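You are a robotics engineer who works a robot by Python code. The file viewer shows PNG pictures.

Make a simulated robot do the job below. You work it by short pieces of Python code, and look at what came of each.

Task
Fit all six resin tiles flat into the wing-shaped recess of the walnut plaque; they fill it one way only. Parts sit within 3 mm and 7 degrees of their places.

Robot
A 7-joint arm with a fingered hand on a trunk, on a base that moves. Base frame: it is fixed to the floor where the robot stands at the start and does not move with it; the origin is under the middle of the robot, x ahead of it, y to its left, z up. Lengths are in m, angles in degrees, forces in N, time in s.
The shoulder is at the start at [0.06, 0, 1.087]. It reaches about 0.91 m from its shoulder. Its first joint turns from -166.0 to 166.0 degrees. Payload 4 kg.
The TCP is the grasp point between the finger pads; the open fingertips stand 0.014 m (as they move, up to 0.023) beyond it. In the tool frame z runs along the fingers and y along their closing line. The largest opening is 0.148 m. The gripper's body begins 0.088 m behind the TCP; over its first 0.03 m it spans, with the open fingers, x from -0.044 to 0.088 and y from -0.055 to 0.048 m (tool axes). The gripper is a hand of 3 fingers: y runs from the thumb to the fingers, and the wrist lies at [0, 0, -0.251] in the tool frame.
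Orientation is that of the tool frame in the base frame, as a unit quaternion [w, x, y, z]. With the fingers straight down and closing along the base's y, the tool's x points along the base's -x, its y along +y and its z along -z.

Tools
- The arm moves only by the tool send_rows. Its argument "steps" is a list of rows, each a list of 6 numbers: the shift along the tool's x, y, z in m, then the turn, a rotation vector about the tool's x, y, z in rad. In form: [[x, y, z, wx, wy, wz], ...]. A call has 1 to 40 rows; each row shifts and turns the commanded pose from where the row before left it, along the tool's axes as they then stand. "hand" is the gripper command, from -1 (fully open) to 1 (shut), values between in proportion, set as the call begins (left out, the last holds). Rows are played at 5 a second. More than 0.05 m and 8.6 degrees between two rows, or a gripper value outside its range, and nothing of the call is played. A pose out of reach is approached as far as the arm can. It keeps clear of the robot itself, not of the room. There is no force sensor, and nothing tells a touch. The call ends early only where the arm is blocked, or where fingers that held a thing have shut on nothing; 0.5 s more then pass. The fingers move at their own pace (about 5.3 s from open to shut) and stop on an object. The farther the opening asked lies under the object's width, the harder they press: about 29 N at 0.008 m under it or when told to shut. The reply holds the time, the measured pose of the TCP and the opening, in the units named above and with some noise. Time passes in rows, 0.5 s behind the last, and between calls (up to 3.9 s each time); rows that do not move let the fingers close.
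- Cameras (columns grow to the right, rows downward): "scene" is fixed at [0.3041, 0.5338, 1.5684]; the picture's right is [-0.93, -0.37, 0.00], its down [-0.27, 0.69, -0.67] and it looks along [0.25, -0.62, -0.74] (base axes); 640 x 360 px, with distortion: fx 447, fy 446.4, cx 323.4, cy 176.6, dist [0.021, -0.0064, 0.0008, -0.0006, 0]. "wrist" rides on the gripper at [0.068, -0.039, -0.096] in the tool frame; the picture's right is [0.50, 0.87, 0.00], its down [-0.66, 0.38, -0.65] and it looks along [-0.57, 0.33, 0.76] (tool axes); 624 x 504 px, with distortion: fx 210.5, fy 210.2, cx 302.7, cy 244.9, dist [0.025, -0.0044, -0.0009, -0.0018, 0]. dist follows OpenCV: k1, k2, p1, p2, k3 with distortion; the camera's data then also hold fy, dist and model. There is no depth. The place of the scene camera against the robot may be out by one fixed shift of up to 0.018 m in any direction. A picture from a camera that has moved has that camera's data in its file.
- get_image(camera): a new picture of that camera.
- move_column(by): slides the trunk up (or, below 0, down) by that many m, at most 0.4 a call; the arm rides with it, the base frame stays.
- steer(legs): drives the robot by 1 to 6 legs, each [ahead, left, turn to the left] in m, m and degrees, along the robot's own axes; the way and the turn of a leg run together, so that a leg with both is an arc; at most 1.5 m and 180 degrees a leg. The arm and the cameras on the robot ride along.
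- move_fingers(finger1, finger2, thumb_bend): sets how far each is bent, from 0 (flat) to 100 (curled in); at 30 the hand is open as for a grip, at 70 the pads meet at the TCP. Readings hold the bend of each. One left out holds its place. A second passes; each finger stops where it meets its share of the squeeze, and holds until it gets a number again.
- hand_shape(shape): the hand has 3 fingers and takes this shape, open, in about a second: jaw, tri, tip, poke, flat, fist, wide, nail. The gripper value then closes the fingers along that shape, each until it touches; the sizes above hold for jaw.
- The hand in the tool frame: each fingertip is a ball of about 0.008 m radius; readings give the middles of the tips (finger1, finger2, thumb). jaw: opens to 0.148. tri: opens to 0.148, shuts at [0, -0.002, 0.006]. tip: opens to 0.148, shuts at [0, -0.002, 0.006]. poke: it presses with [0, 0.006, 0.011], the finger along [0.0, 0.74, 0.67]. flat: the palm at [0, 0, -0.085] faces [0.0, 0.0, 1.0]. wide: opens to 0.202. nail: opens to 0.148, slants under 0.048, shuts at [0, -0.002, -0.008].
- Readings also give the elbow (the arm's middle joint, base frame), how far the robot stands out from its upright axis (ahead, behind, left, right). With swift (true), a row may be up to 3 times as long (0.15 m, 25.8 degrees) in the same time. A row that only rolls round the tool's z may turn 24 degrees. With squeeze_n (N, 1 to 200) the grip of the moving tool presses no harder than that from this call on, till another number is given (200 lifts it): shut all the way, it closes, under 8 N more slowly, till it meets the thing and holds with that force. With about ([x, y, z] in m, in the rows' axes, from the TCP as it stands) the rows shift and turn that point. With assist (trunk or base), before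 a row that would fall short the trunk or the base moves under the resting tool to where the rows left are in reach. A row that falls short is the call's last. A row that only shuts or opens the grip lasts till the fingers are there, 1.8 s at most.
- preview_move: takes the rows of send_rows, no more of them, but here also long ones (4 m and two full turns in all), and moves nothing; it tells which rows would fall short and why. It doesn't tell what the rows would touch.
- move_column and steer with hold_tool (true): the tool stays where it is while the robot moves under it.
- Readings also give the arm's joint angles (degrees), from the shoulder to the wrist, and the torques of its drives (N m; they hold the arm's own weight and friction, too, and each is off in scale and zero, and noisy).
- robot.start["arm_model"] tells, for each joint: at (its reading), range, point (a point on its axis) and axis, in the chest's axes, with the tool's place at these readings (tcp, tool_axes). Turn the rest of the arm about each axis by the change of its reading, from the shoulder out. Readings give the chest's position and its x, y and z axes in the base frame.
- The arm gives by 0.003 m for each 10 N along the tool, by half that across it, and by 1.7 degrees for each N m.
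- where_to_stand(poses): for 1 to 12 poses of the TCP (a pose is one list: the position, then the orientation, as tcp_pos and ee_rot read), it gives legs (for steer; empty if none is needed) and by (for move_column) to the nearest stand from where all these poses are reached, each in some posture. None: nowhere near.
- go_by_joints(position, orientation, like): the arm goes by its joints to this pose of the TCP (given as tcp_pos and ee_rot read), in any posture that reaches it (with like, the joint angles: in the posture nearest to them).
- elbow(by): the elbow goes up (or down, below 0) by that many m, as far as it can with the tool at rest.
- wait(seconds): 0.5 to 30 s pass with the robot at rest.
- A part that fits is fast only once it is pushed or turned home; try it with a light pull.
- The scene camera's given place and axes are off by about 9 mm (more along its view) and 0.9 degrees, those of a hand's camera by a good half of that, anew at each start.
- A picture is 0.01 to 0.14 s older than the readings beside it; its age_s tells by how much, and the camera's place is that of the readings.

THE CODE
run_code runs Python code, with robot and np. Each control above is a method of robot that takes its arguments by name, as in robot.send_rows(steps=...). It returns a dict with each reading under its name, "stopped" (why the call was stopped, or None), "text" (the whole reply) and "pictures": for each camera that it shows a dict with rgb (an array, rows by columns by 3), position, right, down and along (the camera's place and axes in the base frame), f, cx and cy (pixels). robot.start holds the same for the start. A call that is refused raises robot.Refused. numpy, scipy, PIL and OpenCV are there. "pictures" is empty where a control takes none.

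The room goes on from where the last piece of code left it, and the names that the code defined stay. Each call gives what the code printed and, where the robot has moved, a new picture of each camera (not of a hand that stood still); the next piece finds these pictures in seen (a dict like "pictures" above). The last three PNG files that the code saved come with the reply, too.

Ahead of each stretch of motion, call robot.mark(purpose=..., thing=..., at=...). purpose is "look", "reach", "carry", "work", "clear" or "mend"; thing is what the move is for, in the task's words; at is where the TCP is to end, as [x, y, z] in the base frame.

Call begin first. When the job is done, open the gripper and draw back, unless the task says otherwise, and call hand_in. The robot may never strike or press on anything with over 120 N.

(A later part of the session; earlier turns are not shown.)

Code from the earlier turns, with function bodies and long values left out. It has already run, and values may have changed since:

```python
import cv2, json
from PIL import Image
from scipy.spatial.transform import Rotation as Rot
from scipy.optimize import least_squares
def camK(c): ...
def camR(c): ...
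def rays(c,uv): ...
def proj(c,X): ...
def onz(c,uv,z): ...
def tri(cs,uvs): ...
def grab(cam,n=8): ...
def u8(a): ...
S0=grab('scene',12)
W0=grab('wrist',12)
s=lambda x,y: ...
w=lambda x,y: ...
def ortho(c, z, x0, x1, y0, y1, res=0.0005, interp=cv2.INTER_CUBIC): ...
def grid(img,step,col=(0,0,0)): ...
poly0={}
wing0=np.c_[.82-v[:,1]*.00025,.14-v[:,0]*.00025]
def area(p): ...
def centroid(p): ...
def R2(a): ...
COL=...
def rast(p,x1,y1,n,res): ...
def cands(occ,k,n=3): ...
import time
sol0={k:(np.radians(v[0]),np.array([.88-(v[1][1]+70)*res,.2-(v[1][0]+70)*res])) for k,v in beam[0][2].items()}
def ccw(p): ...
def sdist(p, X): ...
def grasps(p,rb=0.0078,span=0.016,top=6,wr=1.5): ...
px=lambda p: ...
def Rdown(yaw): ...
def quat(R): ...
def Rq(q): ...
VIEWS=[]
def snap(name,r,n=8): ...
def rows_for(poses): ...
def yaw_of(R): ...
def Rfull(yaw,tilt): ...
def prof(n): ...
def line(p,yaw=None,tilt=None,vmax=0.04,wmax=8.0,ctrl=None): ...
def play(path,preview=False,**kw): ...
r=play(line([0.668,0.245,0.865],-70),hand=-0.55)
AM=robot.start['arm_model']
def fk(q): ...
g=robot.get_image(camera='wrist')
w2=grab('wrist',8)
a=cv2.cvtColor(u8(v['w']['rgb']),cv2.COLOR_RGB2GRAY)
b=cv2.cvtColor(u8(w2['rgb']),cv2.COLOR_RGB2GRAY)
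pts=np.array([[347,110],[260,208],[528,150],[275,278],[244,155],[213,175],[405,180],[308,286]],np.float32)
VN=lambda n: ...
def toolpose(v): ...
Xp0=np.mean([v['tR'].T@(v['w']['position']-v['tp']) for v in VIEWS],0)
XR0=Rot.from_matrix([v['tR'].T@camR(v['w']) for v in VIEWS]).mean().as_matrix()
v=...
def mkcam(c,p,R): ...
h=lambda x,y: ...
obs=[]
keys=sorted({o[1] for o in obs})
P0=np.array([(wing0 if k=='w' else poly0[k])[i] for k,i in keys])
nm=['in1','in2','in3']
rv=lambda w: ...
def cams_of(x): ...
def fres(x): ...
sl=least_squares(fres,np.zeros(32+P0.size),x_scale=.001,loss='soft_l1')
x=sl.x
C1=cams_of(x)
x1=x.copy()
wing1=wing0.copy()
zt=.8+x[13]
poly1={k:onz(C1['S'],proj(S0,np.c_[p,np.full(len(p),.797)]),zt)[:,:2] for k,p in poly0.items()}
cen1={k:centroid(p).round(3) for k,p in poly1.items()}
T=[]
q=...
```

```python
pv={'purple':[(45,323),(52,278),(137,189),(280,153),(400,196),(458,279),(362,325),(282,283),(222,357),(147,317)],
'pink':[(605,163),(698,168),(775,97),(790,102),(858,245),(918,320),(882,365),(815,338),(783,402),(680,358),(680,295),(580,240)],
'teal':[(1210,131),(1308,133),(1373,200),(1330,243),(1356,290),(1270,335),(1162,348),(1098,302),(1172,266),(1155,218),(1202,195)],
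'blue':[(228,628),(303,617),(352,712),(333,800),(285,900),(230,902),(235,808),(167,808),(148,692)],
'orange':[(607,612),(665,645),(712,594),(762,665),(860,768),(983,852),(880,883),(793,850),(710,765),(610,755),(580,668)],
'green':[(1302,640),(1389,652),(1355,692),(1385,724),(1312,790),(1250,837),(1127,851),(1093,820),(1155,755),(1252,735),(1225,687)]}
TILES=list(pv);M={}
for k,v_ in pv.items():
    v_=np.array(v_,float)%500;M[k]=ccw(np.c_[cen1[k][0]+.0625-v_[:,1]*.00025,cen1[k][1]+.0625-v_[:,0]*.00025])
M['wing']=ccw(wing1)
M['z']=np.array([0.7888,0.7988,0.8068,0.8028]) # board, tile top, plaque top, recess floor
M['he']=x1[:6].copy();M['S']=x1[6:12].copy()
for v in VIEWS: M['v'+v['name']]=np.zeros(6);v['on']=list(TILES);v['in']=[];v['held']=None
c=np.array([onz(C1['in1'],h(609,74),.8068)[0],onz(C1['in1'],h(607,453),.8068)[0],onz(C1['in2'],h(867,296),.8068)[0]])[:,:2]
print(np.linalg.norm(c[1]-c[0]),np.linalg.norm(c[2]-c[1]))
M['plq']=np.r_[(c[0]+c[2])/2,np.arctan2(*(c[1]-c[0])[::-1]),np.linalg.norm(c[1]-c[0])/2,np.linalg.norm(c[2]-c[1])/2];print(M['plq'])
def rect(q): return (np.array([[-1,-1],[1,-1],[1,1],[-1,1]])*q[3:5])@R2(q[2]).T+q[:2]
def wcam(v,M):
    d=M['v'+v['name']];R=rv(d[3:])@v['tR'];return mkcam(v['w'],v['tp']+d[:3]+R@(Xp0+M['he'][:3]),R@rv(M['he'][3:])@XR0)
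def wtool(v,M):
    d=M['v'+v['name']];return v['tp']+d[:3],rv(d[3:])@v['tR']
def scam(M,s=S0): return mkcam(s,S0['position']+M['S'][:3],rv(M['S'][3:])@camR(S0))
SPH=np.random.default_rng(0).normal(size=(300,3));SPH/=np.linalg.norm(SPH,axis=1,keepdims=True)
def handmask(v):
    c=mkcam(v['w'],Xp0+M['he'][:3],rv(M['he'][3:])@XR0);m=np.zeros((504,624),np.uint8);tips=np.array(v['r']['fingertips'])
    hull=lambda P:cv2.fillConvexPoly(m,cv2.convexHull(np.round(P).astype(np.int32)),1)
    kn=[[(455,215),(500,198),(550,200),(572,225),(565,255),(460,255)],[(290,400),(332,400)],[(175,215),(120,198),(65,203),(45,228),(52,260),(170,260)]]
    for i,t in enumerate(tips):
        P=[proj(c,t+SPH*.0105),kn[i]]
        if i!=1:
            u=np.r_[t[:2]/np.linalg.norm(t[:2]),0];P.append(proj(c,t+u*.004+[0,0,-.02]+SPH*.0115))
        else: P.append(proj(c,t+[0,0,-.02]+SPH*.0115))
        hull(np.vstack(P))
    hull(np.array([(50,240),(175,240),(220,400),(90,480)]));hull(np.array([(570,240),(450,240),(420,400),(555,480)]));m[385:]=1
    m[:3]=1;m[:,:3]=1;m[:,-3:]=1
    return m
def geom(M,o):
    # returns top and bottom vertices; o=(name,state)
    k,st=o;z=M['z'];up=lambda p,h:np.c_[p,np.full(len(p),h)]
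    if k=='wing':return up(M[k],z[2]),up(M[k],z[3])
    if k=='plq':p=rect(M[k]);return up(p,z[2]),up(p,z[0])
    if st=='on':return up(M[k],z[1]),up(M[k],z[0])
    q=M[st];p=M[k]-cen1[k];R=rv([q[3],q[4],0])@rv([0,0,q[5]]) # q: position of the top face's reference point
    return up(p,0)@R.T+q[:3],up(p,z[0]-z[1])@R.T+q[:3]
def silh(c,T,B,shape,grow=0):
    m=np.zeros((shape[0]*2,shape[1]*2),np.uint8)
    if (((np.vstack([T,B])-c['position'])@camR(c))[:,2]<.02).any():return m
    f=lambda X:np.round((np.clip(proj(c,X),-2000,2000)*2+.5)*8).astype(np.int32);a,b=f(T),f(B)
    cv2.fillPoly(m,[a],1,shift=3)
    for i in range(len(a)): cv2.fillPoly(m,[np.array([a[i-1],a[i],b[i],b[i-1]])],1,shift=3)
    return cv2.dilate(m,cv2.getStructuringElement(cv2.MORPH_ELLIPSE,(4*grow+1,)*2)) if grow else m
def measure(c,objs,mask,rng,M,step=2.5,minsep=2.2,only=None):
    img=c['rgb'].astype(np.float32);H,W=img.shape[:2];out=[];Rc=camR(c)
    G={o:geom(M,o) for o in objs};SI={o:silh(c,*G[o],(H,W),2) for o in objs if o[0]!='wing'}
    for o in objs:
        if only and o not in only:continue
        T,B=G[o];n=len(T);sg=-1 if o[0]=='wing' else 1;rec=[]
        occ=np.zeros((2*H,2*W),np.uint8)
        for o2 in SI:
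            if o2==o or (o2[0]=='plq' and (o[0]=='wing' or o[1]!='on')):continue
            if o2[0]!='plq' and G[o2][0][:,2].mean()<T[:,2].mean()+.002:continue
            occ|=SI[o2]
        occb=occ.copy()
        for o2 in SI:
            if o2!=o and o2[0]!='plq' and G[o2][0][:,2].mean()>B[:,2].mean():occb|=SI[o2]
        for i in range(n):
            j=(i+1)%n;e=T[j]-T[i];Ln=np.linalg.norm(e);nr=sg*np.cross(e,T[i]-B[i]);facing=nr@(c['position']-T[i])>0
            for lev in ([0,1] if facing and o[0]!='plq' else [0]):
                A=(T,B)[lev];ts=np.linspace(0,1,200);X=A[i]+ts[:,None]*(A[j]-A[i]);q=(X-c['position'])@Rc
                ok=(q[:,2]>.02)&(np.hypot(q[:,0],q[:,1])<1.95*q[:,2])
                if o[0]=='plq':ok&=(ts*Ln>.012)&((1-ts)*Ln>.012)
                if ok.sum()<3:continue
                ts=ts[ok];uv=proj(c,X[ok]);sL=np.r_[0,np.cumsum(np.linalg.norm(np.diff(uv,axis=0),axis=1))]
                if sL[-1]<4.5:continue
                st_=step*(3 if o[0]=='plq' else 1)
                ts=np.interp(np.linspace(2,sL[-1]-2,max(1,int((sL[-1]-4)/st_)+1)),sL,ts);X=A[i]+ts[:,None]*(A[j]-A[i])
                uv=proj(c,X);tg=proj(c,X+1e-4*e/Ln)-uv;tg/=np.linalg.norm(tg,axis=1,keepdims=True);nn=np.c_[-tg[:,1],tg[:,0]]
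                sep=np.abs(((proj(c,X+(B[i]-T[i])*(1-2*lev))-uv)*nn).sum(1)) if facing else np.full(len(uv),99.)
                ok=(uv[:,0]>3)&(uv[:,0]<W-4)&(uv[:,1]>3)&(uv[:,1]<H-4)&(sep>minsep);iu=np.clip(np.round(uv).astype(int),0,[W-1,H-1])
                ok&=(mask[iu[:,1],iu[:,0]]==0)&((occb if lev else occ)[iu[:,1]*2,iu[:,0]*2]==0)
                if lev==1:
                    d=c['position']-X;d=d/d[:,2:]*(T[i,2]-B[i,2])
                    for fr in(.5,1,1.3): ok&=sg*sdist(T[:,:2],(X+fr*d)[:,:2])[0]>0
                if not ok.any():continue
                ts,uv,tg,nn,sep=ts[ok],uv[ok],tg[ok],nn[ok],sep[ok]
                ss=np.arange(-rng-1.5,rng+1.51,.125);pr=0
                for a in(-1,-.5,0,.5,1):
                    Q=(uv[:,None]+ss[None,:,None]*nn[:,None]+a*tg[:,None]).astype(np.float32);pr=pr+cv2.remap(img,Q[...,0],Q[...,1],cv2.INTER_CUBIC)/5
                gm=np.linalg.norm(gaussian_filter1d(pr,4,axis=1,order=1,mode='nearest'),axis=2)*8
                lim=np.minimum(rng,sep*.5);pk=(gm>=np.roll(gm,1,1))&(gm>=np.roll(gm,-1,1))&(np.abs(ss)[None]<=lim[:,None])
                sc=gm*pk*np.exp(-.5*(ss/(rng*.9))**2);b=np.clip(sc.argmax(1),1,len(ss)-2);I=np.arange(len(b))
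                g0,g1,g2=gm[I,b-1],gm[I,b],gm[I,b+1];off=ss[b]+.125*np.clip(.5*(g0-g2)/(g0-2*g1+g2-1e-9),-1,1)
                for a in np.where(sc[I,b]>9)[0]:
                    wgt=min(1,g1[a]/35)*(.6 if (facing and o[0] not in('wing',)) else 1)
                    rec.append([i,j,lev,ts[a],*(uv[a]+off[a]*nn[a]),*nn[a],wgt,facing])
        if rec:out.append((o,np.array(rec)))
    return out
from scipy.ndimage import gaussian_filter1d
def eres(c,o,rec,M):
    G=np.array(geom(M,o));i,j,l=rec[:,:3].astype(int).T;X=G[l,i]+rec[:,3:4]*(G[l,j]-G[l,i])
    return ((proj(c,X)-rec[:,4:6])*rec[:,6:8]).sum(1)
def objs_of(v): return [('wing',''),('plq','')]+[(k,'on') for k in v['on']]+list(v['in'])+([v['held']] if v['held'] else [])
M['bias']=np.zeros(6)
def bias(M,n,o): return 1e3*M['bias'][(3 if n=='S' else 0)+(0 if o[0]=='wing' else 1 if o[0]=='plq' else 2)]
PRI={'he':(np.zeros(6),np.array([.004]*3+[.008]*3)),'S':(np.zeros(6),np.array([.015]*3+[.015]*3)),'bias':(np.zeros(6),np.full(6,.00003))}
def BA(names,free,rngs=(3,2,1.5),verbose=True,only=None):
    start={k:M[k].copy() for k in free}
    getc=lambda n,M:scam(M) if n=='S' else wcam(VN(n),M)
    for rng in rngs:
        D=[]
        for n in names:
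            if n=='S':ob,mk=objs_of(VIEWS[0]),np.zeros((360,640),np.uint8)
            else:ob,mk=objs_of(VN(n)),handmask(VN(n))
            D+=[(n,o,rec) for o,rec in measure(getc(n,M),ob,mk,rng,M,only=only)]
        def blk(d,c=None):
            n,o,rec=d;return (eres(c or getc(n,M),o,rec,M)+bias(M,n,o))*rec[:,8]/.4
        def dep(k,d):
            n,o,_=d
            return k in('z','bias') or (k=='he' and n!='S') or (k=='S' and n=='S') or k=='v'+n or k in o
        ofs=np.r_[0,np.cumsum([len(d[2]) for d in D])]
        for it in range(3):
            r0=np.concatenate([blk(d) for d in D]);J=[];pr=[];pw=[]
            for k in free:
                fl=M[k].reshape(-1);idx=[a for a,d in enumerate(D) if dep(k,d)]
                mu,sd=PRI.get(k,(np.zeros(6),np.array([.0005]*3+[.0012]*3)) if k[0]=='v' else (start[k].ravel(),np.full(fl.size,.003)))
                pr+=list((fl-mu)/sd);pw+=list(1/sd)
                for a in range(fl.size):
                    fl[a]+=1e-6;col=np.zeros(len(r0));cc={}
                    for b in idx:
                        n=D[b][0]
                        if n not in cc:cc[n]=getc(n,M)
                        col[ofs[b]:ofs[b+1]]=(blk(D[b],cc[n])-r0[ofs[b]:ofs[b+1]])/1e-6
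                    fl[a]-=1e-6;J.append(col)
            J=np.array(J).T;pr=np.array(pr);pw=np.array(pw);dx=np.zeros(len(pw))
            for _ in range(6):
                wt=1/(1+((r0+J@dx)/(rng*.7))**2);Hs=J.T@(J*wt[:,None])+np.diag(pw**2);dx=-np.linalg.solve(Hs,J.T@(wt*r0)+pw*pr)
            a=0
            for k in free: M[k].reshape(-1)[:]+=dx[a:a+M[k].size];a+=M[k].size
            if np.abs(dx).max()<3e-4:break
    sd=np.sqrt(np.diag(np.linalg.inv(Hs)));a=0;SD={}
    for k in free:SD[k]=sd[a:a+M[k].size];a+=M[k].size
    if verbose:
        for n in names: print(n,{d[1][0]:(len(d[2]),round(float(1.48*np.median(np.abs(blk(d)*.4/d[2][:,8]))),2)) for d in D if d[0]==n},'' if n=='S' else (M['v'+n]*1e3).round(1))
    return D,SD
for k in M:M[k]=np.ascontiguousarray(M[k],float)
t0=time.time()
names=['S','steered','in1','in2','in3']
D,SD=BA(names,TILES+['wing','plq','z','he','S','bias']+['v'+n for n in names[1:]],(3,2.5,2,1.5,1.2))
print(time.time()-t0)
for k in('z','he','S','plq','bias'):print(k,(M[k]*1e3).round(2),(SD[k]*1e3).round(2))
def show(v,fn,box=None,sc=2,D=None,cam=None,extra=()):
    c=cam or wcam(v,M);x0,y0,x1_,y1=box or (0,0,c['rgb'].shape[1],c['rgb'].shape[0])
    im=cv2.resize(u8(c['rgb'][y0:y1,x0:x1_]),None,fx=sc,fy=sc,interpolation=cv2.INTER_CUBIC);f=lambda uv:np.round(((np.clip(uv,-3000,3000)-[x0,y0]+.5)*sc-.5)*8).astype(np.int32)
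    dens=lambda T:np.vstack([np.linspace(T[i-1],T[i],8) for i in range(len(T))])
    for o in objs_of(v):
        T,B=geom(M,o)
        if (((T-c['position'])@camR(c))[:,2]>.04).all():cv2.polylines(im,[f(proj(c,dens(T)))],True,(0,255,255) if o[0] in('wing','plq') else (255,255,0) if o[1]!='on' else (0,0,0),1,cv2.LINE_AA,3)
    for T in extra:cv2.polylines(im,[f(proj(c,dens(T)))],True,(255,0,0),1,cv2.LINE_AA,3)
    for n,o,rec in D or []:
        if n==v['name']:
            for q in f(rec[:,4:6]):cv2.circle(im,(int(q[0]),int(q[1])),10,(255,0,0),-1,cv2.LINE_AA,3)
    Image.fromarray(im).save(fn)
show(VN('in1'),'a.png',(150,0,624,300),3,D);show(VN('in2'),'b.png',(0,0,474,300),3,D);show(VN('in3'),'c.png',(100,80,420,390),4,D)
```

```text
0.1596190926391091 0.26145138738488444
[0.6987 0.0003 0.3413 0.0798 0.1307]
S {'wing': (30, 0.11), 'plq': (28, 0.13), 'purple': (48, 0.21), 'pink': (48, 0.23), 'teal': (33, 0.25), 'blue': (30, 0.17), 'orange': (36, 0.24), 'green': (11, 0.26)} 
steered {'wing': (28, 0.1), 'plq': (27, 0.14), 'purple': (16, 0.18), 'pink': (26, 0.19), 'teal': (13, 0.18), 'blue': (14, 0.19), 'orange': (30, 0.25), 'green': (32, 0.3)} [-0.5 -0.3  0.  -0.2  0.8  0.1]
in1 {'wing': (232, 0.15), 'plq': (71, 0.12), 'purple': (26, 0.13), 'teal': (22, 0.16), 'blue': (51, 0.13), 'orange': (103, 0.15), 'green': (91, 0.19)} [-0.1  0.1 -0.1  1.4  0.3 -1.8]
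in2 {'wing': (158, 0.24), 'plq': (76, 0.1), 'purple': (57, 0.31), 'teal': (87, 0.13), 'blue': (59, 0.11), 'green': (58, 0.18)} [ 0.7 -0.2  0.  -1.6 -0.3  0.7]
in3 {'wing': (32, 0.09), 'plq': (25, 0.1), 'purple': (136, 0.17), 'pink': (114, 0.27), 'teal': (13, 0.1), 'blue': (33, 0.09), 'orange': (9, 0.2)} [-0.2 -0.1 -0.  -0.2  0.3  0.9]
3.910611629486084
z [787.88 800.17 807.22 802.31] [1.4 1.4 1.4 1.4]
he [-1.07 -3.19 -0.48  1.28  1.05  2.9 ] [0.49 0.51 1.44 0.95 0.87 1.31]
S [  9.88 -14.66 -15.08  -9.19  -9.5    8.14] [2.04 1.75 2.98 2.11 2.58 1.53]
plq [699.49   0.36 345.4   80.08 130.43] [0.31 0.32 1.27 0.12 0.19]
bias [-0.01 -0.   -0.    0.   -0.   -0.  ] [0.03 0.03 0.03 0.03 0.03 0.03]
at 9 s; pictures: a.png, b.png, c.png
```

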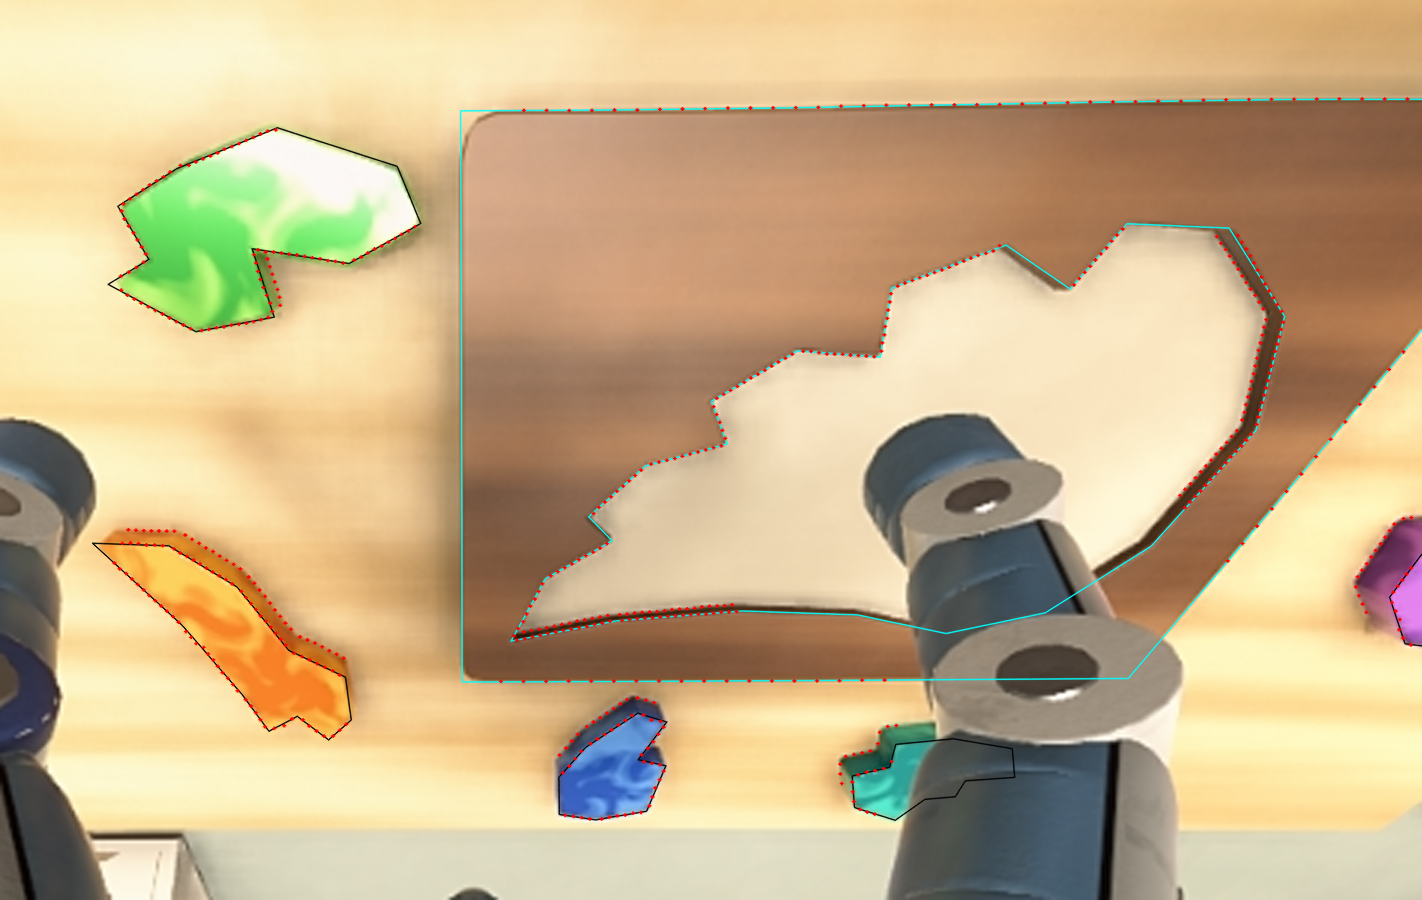

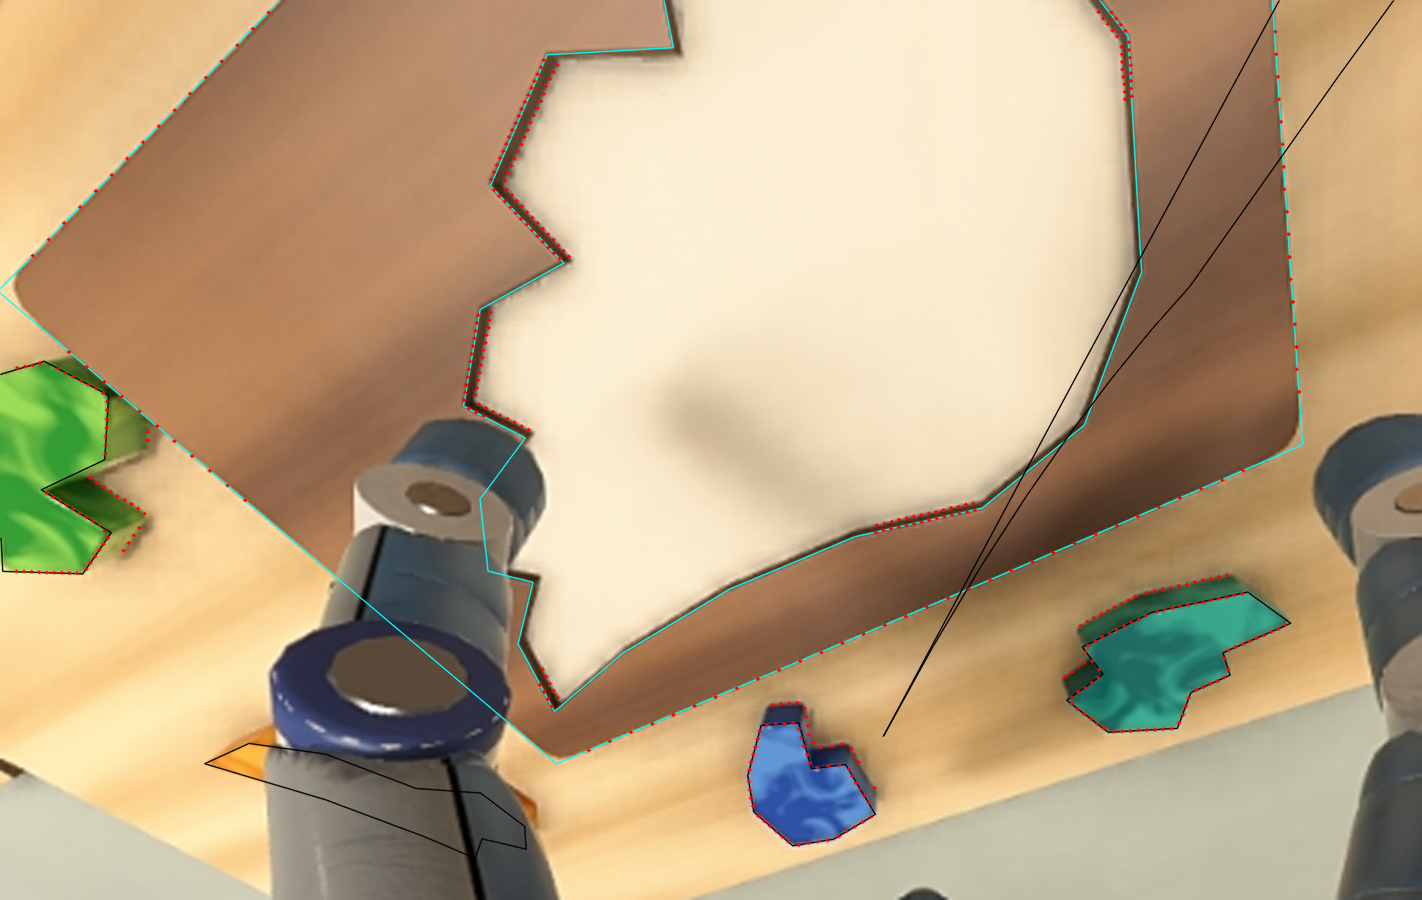

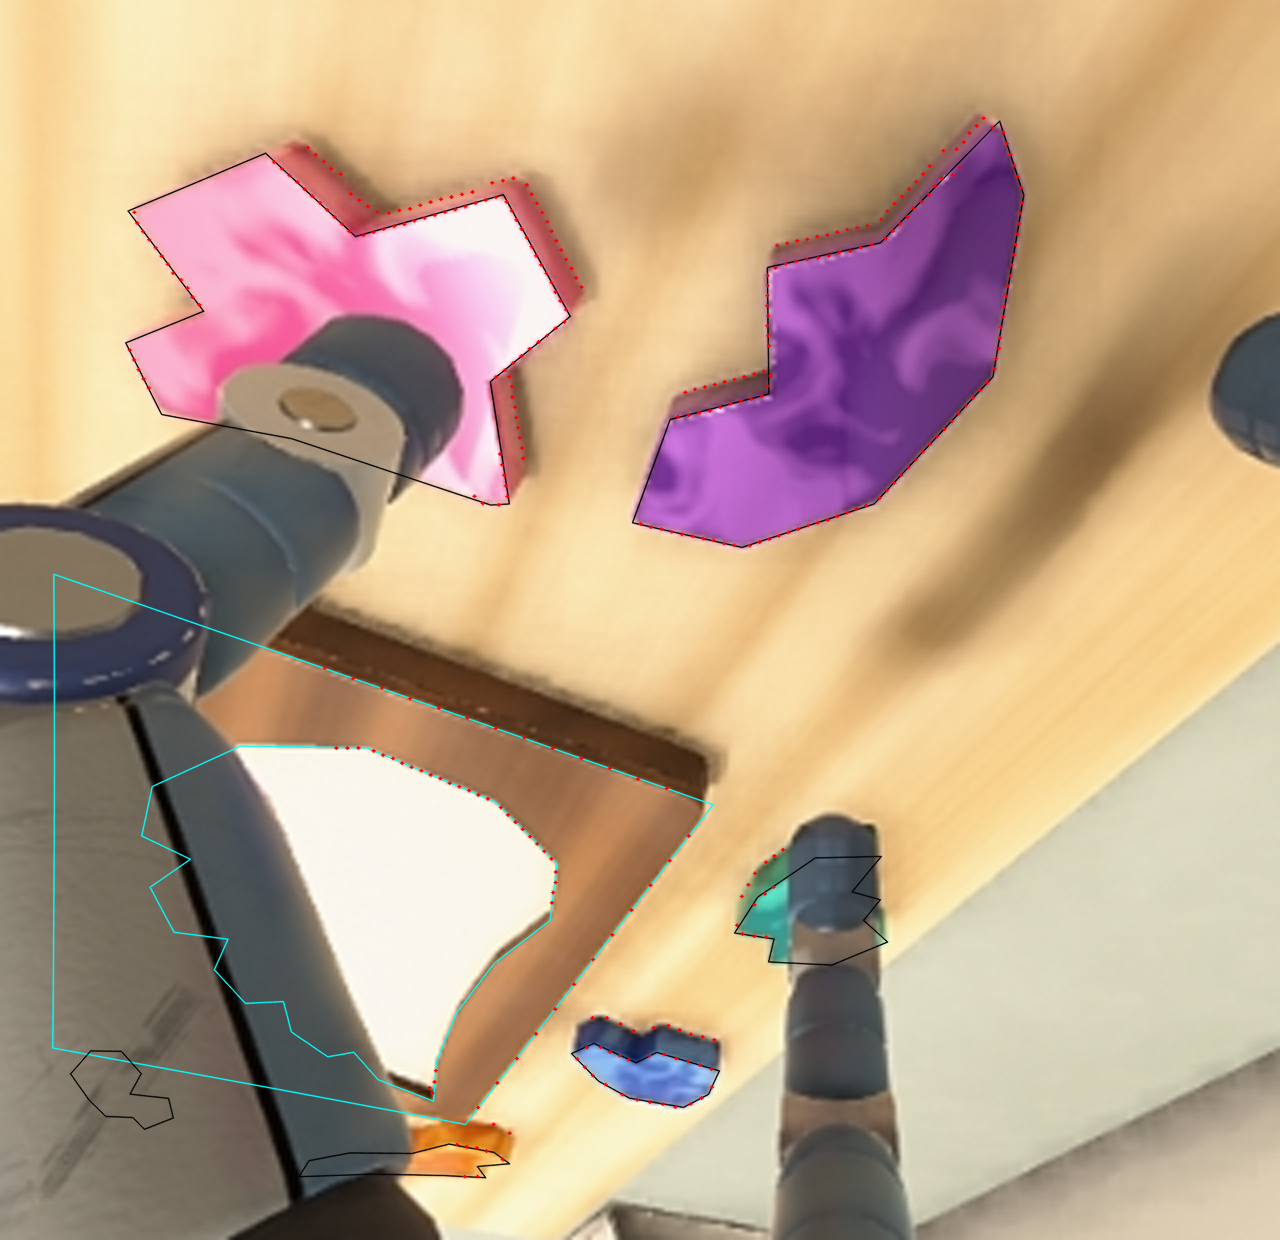

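```python
import inspect
def measure(c,objs,mask,rng,M,step=2.5,minsep=2.4,only=None):
    img=c['rgb'].astype(np.float32);H,W=img.shape[:2];out=[];Rc=camR(c)
    G={o:geom(M,o) for o in objs};SI={o:silh(c,*G[o],(H,W),2) for o in objs if o[0]!='wing'}
    for o in objs:
        if only and o not in only:continue
        T,B=G[o];n=len(T);sg=-1 if o[0]=='wing' else 1;rec=[]
        occ=np.zeros((2*H,2*W),np.uint8)
        for o2 in SI:
            if o2==o or (o2[0]=='plq' and (o[0]=='wing' or o[1]!='on')):continue
            if o2[0]!='plq' and G[o2][0][:,2].mean()<T[:,2].mean()+.002:continue
            occ|=SI[o2]
        occb=occ.copy()
        for o2 in SI:
            if o2!=o and o2[0]!='plq' and G[o2][0][:,2].mean()>B[:,2].mean():occb|=SI[o2]
        for i in range(n):
            j=(i+1)%n;e=T[j]-T[i];Ln=np.linalg.norm(e);nr=sg*np.cross(e,T[i]-B[i]);facing=nr@(c['position']-T[i])>0
            for lev in ([0,1] if facing and o[0]!='plq' else [0]):
                A=(T,B)[lev];ts=np.linspace(0,1,200);X=A[i]+ts[:,None]*(A[j]-A[i]);q=(X-c['position'])@Rc
                ok=(q[:,2]>.02)&(np.hypot(q[:,0],q[:,1])<1.95*q[:,2])
                if o[0]=='plq':ok&=(ts*Ln>.012)&((1-ts)*Ln>.012)
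                if ok.sum()<3:continue
                ts=ts[ok];uv=proj(c,X[ok]);sL=np.r_[0,np.cumsum(np.linalg.norm(np.diff(uv,axis=0),axis=1))]
                if sL[-1]<4.5:continue
                st_=step*(3 if o[0]=='plq' else 1)
                ts=np.interp(np.linspace(2,sL[-1]-2,max(1,int((sL[-1]-4)/st_)+1)),sL,ts);X=A[i]+ts[:,None]*(A[j]-A[i])
                uv=proj(c,X);tg=proj(c,X+1e-4*e/Ln)-uv;tg/=np.linalg.norm(tg,axis=1,keepdims=True);nn=np.c_[-tg[:,1],tg[:,0]]
                sep=np.abs(((proj(c,X+(B[i]-T[i])*(1-2*lev))-uv)*nn).sum(1)) if facing else np.full(len(uv),99.)
                if o[0]=='wing' and lev==1:sep[:]=99
                ok=(uv[:,0]>3)&(uv[:,0]<W-4)&(uv[:,1]>3)&(uv[:,1]<H-4)&(sep>minsep);iu=np.clip(np.round(uv).astype(int),0,[W-1,H-1])
                ok&=(mask[iu[:,1],iu[:,0]]==0)&((occb if lev else occ)[iu[:,1]*2,iu[:,0]*2]==0)
                if lev==1:
                    d=c['position']-X;d=d/d[:,2:]*(T[i,2]-B[i,2])
                    for fr in(.5,1): ok&=sg*sdist(T[:,:2],(X+fr*d)[:,:2])[0]>0
                if not ok.any():continue
                ts,uv,tg,nn,sep=ts[ok],uv[ok],tg[ok],nn[ok],sep[ok]
                ss=np.arange(-rng-1.5,rng+1.51,.125);pr=0
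                for a in(-1,-.5,0,.5,1):
                    Q=(uv[:,None]+ss[None,:,None]*nn[:,None]+a*tg[:,None]).astype(np.float32);pr=pr+cv2.remap(img,Q[...,0],Q[...,1],cv2.INTER_CUBIC)/5
                gm=np.linalg.norm(gaussian_filter1d(pr,4,axis=1,order=1,mode='nearest'),axis=2)*8
                lim=np.minimum(rng,sep*.5);pk=(gm>=np.roll(gm,1,1))&(gm>=np.roll(gm,-1,1))&(np.abs(ss)[None]<=lim[:,None])
                sc=gm*pk*np.exp(-.5*(ss/(rng*.9))**2);b=np.clip(sc.argmax(1),1,len(ss)-2);I=np.arange(len(b))
                g0,g1,g2=gm[I,b-1],gm[I,b],gm[I,b+1];off=ss[b]+.125*np.clip(.5*(g0-g2)/(g0-2*g1+g2-1e-9),-1,1)
                for a in np.where(sc[I,b]>9)[0]:
                    wgt=min(1,g1[a]/35)*(.6 if (facing and (o[0]!='wing' or lev==0)) else 1)
                    rec.append([i,j,lev,ts[a],*(uv[a]+off[a]*nn[a]),*nn[a],wgt,facing])
        if rec:out.append((o,np.array(rec)))
    return out
_silh=silh
def silh(c,T,B,shape,grow=0):
    q=(np.vstack([T,B])-c['position'])@camR(c)
    if (np.hypot(q[:,0],q[:,1])>3*q[:,2]).any():return np.zeros((shape[0]*2,shape[1]*2),np.uint8)
    return _silh(c,T,B,shape,grow)
D,SD=BA(names,TILES+['wing','plq','z','he','S']+['v'+n for n in names[1:]],(2,1.5,1.2))
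for k in('z','he','S','plq'):print(k,(M[k]*1e3).round(2),(SD[k]*1e3).round(2))
def tipcrops(v,cam='w',half=35,sc=6):
    p,R=wtool(v,M);c=wcam(v,M) if cam=='w' else scam(M,v['s']);T=[]
    for t in v['r']['fingertips']:
        X=p+R@t;uv=proj(c,X)[0];x0,y0=np.round(uv).astype(int)-half
        im=cv2.resize(u8(cv2.getRectSubPix(c['rgb'].astype(np.float32),(2*half,2*half),(float(x0+half-.5),float(y0+half-.5)))),None,fx=sc,fy=sc,interpolation=cv2.INTER_CUBIC)
        hl=cv2.convexHull(np.round((proj(c,X+SPH*.008)-[x0,y0]+.5)*sc-.5).astype(np.int32));cv2.polylines(im,[hl],True,(255,0,0),1,cv2.LINE_AA);T.append(im)
    return np.hstack(T)
Image.fromarray(np.vstack([tipcrops(VN('in2')),tipcrops(VN('in3'))])).save('a.png')
Image.fromarray(np.vstack([tipcrops(VN(n),'s',14,12) for n in('in1','in2','in3')])).save('b.png')
# layout
def samp(p,ds=.001):
    return np.vstack([np.linspace(p[i-1],p[i],max(2,int(np.linalg.norm(p[i]-p[i-1])/ds)))[1:-1] for i in range(len(p))])
def placed(k,q): return (M[k]-cen1[k])@R2(q[2]).T+q[:2]
sh=centroid(M['wing'])-centroid(wing0)
GOAL={k:np.r_[sol0[k][1]+sh,sol0[k][0]] for k in TILES}
def layout():
    x=np.r_[np.concatenate([GOAL[k] for k in TILES]),.0015,.0015];SP={k:samp(M[k],.002)-cen1[k] for k in TILES}
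    def f(x):
        PL={k:placed(k,x[3*i:3*i+3]) for i,k in enumerate(TILES)};o=[]
        for i,k in enumerate(TILES):
            X=SP[k]@R2(x[3*i+2]).T+x[3*i:3*i+2]
            o.append(np.min([-sdist(M['wing'],X)[0]-x[-2]]+[sdist(PL[j],X)[0]-x[-1] for j in TILES if j!=k],0))
        return np.concatenate(o)*1e3
    for fs in(2,.4): sl=least_squares(f,x,loss='soft_l1',f_scale=fs,x_scale=[.001,.001,.02]*6+[.001,.001]);x=sl.x
    print('gaps wall/tile',x[-2:]*1e3,'rms',sl.fun.std())
    for i,k in enumerate(TILES):GOAL[k]=x[3*i:3*i+3].copy();print(k,GOAL[k][:2],np.degrees(GOAL[k][2]).round(2))
layout()
px=lambda p:np.round(np.c_[(.125-p[:,1]),(.81-p[:,0])]/.0002).astype(np.int32)
def drawlay():
    img=np.full((1000,1150,3),255,np.uint8);cv2.polylines(img,[px(M['wing'])],True,(0,0,0),1,cv2.LINE_AA)
    for k in TILES:cv2.fillPoly(img,[px(placed(k,GOAL[k]))],tuple(int(c*.5+127) for c in COL[k]),cv2.LINE_AA)
    return img
Image.fromarray(drawlay()).save('c.png')
```

```text
S {'wing': (71, 0.1), 'plq': (28, 0.14), 'purple': (48, 0.24), 'pink': (49, 0.23), 'teal': (30, 0.22), 'blue': (30, 0.17), 'orange': (35, 0.2), 'green': (11, 0.23)} 
steered {'wing': (57, 0.14), 'plq': (27, 0.13), 'purple': (16, 0.16), 'pink': (25, 0.19), 'teal': (13, 0.14), 'blue': (14, 0.16), 'orange': (28, 0.24), 'green': (33, 0.32)} [-0.3 -0.2  0.  -0.   0.8 -0.1]
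in1 {'wing': (244, 0.14), 'plq': (71, 0.11), 'purple': (24, 0.11), 'teal': (22, 0.15), 'blue': (52, 0.15), 'orange': (105, 0.16), 'green': (93, 0.16)} [-0.2  0.2 -0.1  1.3  0.3 -1.7]
in2 {'wing': (272, 0.11), 'plq': (76, 0.11), 'purple': (58, 0.3), 'teal': (89, 0.11), 'blue': (62, 0.11), 'green': (59, 0.15)} [ 0.6 -0.2  0.1 -1.6  0.   0.8]
in3 {'wing': (47, 0.14), 'plq': (25, 0.08), 'purple': (141, 0.16), 'pink': (129, 0.27), 'teal': (13, 0.12), 'blue': (33, 0.13), 'orange': (9, 0.12)} [-0.3 -0.2 -0.  -0.4  0.   1. ]
z [787.99 800.29 807.26 802.5 ] [1.4 1.4 1.4 1.4]
he [-1.25 -2.86 -0.43  1.64  1.26  2.8 ] [0.48 0.5  1.44 0.92 0.84 1.3 ]
S [ 10.46 -14.81 -16.37  -9.68  -9.62   8.16] [1.91 1.65 2.71 1.92 2.33 1.47]
plq [699.62   0.5  345.61  80.04 130.39] [0.31 0.31 1.26 0.11 0.19]
gaps wall/tile [0.7854 1.4854] rms 0.2952929885071855
purple [0.6823 0.0792] 89.18
pink [0.7165 0.0349] 70.64
teal [ 0.6777 -0.0038] 220.04
blue [0.6554 0.036 ] 159.71
orange [ 0.7477 -0.0367] 70.15
green [ 0.7118 -0.0455] 201.44
at 9 s; pictures: a.png, b.png, c.png
```

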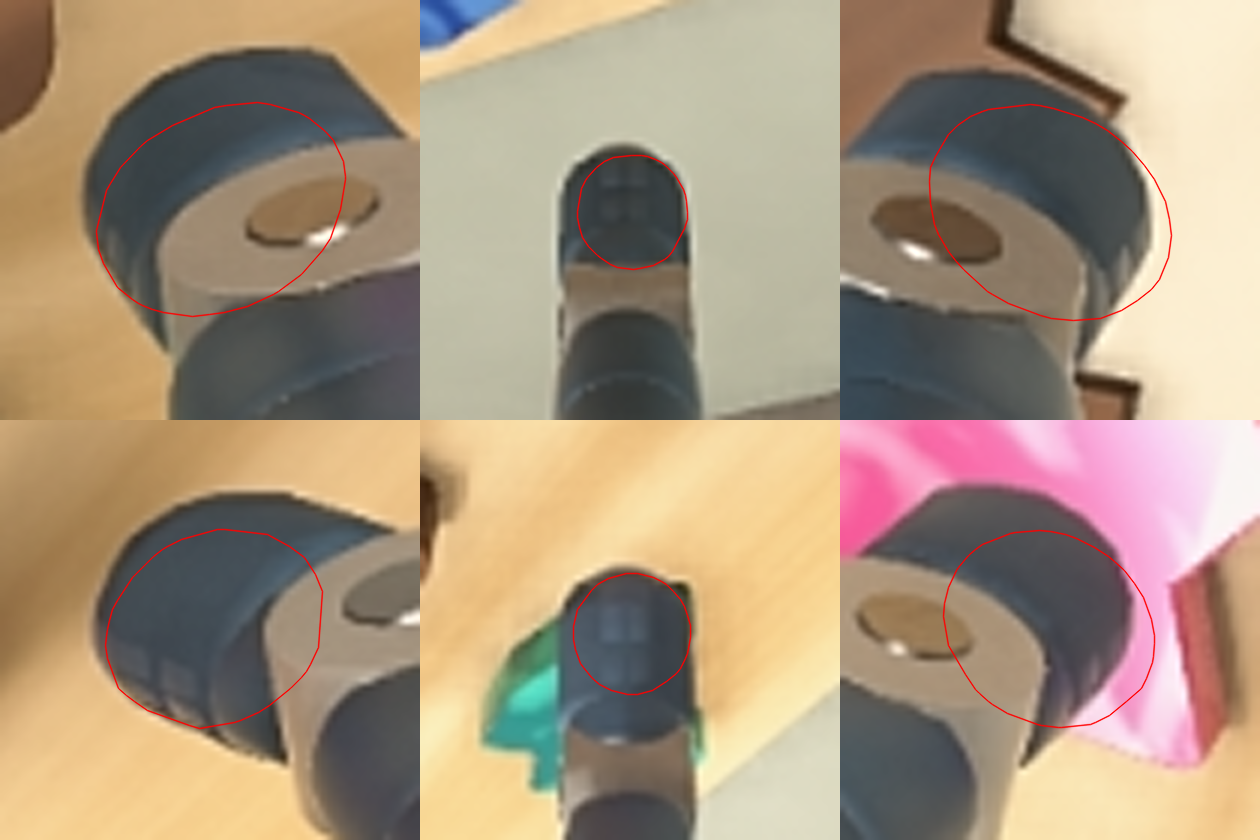

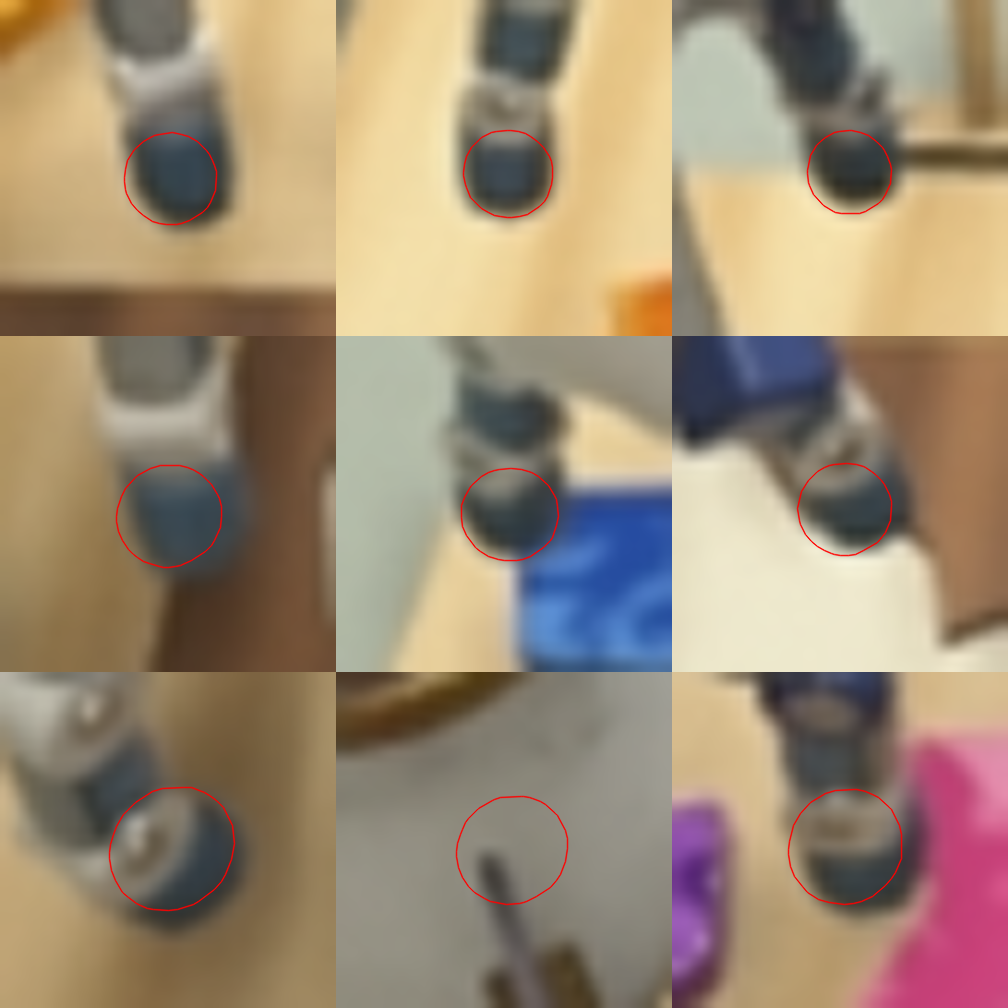

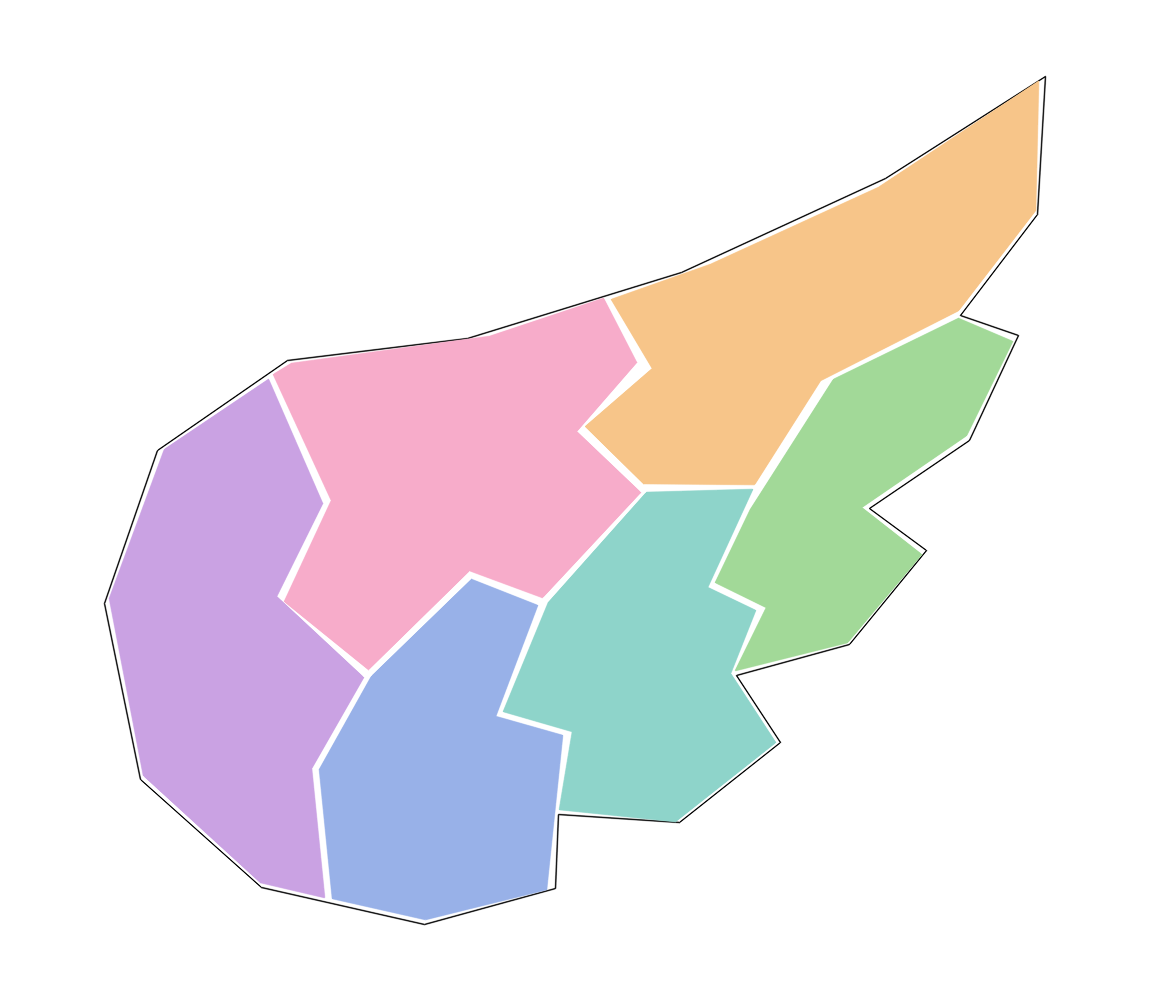

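```python
def tipsxy(d): b=np.radians(d['a']+120*np.arange(3));return d['c']+d['r'][:,None]*np.c_[np.cos(b),np.sin(b)]
def togoal(k,X): return (X-cen1[k])@R2(GOAL[k][2]).T+GOAL[k][:2]
def over(k,d):
    X=togoal(k,tipsxy(d));return [[(j,round(float(sdist(placed(j,GOAL[j]),x_)[0][0]*1e3))) for j in TILES if j!=k and sdist(placed(j,GOAL[j]),x_)[0][0]<.009] for x_ in X]
G1={};T=[]
for k in TILES:
    G1[k]=grasps(M[k],top=5,span=.02,wr=1.0);print(k);img=drawlay()
    for n,d in enumerate(G1[k]):
        print('  ',n,round(d['cost']),d['a'],d['c'],(d['r']*1e3).round(1),d['dev'].round(),d['worst'].round(),d['w'].round(2),over(k,d))
        cc=[(255,0,0),(0,130,0),(0,0,255),(0,0,0),(160,100,0)][n];c0=px(togoal(k,d['c'][None]))[0]
        for q in px(togoal(k,tipsxy(d))):
            q=tuple(int(a) for a in q);cv2.circle(img,q,40,cc,3,cv2.LINE_AA);cv2.line(img,q,tuple(int(a) for a in c0),cc,2,cv2.LINE_AA);cv2.putText(img,str(n),q,0,1.2,cc,3)
    cv2.circle(img,tuple(int(a) for a in px(togoal(k,centroid(M[k])[None]))[0]),10,(255,255,255),-1)
    c0=px(GOAL[k][None,:2])[0];T.append(cv2.resize(cv2.getRectSubPix(img,(700,700),(float(c0[0]),float(c0[1]))),(500,500),interpolation=cv2.INTER_AREA))
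Image.fromarray(np.vstack([np.hstack(T[:3]),np.hstack(T[3:])])).save('a.png')
```

```text
purple
   0 43 52 [0.6586 0.2547] [39.  31.6 52.7] [-4.  2. 13.] [ 8. 18. 14.] [0.34 0.36 0.3 ] [[], [('pink', 7), ('blue', -5)], []]
   1 49 24 [0.6596 0.2407] [35.1 38.1 49.6] [-12.   7.   1.] [12. 13. 16.] [0.51 0.43 0.06] [[], [('pink', 8), ('blue', -7)], [('pink', 6)]]
   2 52 78 [0.6666 0.2597] [34.6 34.5 34.1] [-30.  30.  23.] [30. 30. 23.] [0.11 0.51 0.38] [[], [('pink', -5), ('blue', 7)], []]
   3 56 38 [0.6606 0.2477] [35.5 35.3 49.7] [-26.   1.  27.] [26. 16. 27.] [0.44 0.38 0.18] [[], [('pink', 7), ('blue', -6)], []]
   4 57 14 [0.6666 0.2397] [27.6 46.4 49.8] [-2. 17. -1.] [ 7. 17. 16.] [0.45 0.47 0.08] [[], [('blue', -6)], [('pink', 5)]]
pink
   0 33 52 [0.5974 0.1982] [40.5 38.1 40.9] [  1. -16.   5.] [16. 16.  5.] [0.13 0.39 0.49] [[('purple', -7)], [('teal', -6)], []]
   1 35 74 [0.5934 0.1892] [48.8 44.5 36.2] [ -4.  -0. -17.] [ 4. 15. 17.] [0.27 0.3  0.44] [[('purple', -6)], [('teal', -1), ('orange', 3)], []]
   2 38 84 [0.5924 0.1942] [45.2 45.1 44.1] [  7.   8. -27.] [22. 23. 27.] [0.23 0.34 0.43] [[('purple', 2), ('blue', 0)], [('teal', 2), ('orange', 0)], []]
   3 40 36 [0.6004 0.1852] [30.4 44.7 29.9] [ 8.  0. 21.] [ 8.  0. 21.] [0.32 0.37 0.31] [[('purple', -6)], [('teal', -6)], []]
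   4 41 62 [0.5964 0.1972] [40.6 40.3 40.3] [  8. -26.  -5.] [ 8. 26.  5.] [0.15 0.38 0.47] [[('purple', -7)], [('teal', -7)], []]
teal
   0 23 12 [0.8007 0.1292] [39.2 40.4 38.3] [-13.  10.  -0.] [14. 10. 15.] [0.37 0.28 0.35] [[], [('orange', -6)], [('blue', -6)]]
   1 25 88 [0.8077 0.1262] [33.3 34.2 34.4] [-0. -0. -2.] [15.  0. 14.] [0.39 0.42 0.19] [[('green', -6)], [('pink', 8), ('blue', -6)], []]
   2 27 76 [0.8027 0.1272] [33.  30.7 37.8] [-1.  1. -2.] [16. 12.  2.] [0.37 0.37 0.27] [[('green', -6)], [('pink', -1), ('blue', 3)], []]
   3 33 66 [0.7997 0.1322] [29.1 28.2 43.7] [1. 2. 8.] [16.  2.  8.] [0.33 0.34 0.33] [[('green', -6)], [('pink', -6)], []]
   4 37 2 [0.8037 0.1242] [34.9 47.9 34.7] [-4. 20. -2.] [ 4. 20. 18.] [0.36 0.32 0.31] [[], [('orange', -6)], [('blue', -6)]]
blue
   0 25 116 [ 0.8519 -0.0087] [31.2 31.7 38. ] [-12.   8.  12.] [12. 12. 12.] [0.36 0.36 0.28] [[('teal', -6)], [('purple', 3), ('pink', -2)], []]
   1 26 12 [ 0.8539 -0.0077] [35.3 33.1 31.1] [-2.  0.  9.] [13. 15.  9.] [0.25 0.35 0.4 ] [[], [('teal', -5)], [('purple', -6), ('pink', 9)]]
   2 29 58 [ 0.8519 -0.0047] [35.6 45.6 35.8] [-0.  1. -2.] [15.  8.  2.] [0.28 0.27 0.45] [[], [('pink', -3), ('teal', 5)], [('purple', -6)]]
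   3 30 22 [ 0.8549 -0.0037] [30.8 31.  34.9] [12.  2. -1.] [12. 18.  1.] [0.23 0.34 0.44] [[], [('teal', -6)], [('purple', -6)]]
   4 35 106 [ 0.8539 -0.0127] [35.1 30.3 38.1] [-2. 18.  4.] [ 2. 18. 18.] [0.43 0.35 0.23] [[('teal', -5)], [('purple', 5), ('pink', -3)], [('purple', 7)]]
orange
   0 65 60 [ 0.8534 -0.1566] [32.7 27.7 28.6] [  5. -12.   9.] [ 5. 12. 10.] [-0.42  0.81  0.61] [[('pink', -6)], [('green', -6)], []]
   1 68 84 [ 0.8314 -0.1736] [42.5 31.6 31.4] [ 26. -42.  -9.] [38. 42.  9.] [0.21 0.22 0.58] [[('teal', 2), ('green', -1)], [('green', 3)], []]
   2 70 46 [ 0.8464 -0.1846] [43.2 37.7 14.4] [  5. -29.  29.] [ 5. 29. 29.] [0.24 0.5  0.27] [[('pink', -6)], [('green', -6)], []]
   3 70 94 [ 0.8404 -0.1836] [52.9 53.  18.4] [ 16. -16. -19.] [17. 20. 19.] [0.3  0.16 0.53] [[('teal', 1), ('green', 0)], [], []]
   4 72 36 [ 0.8404 -0.1796] [44.4 26.5 26.1] [ 15. -19.  39.] [15. 19. 39.] [0.21 0.5  0.29] [[('pink', -6)], [('green', -6)], []]
green
   0 46 42 [ 0.7089 -0.1968] [26.7 33.6 36.4] [ 6. 23.  7.] [21. 23. 22.] [0.45 0.38 0.17] [[], [('orange', -7)], [('teal', -6)]]
   1 57 52 [ 0.7179 -0.1928] [17.5 41.4 45.4] [-1. 13.  1.] [17. 14. 16.] [0.39 0.46 0.15] [[], [('orange', -7)], [('teal', -6)]]
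   2 59 6 [ 0.7099 -0.1958] [27.3 52.4 27. ] [ 23.  10. -23.] [23. 10. 23.] [0.35 0.26 0.4 ] [[], [('orange', 2)], [('teal', -3), ('orange', 4)]]
   3 59 22 [ 0.7189 -0.1888] [13.9 53.7 44.4] [ 7. -2.  1.] [ 7. 13. 16.] [0.29 0.32 0.38] [[], [('orange', -1)], [('teal', -6)]]
   4 59 32 [ 0.7109 -0.1928] [22.9 39.8 39.9] [  1.  33. -14.] [16. 33. 30.] [0.41 0.34 0.26] [[], [('orange', -6)], [('teal', -6)]]
at 9 s; pictures: a.png
```

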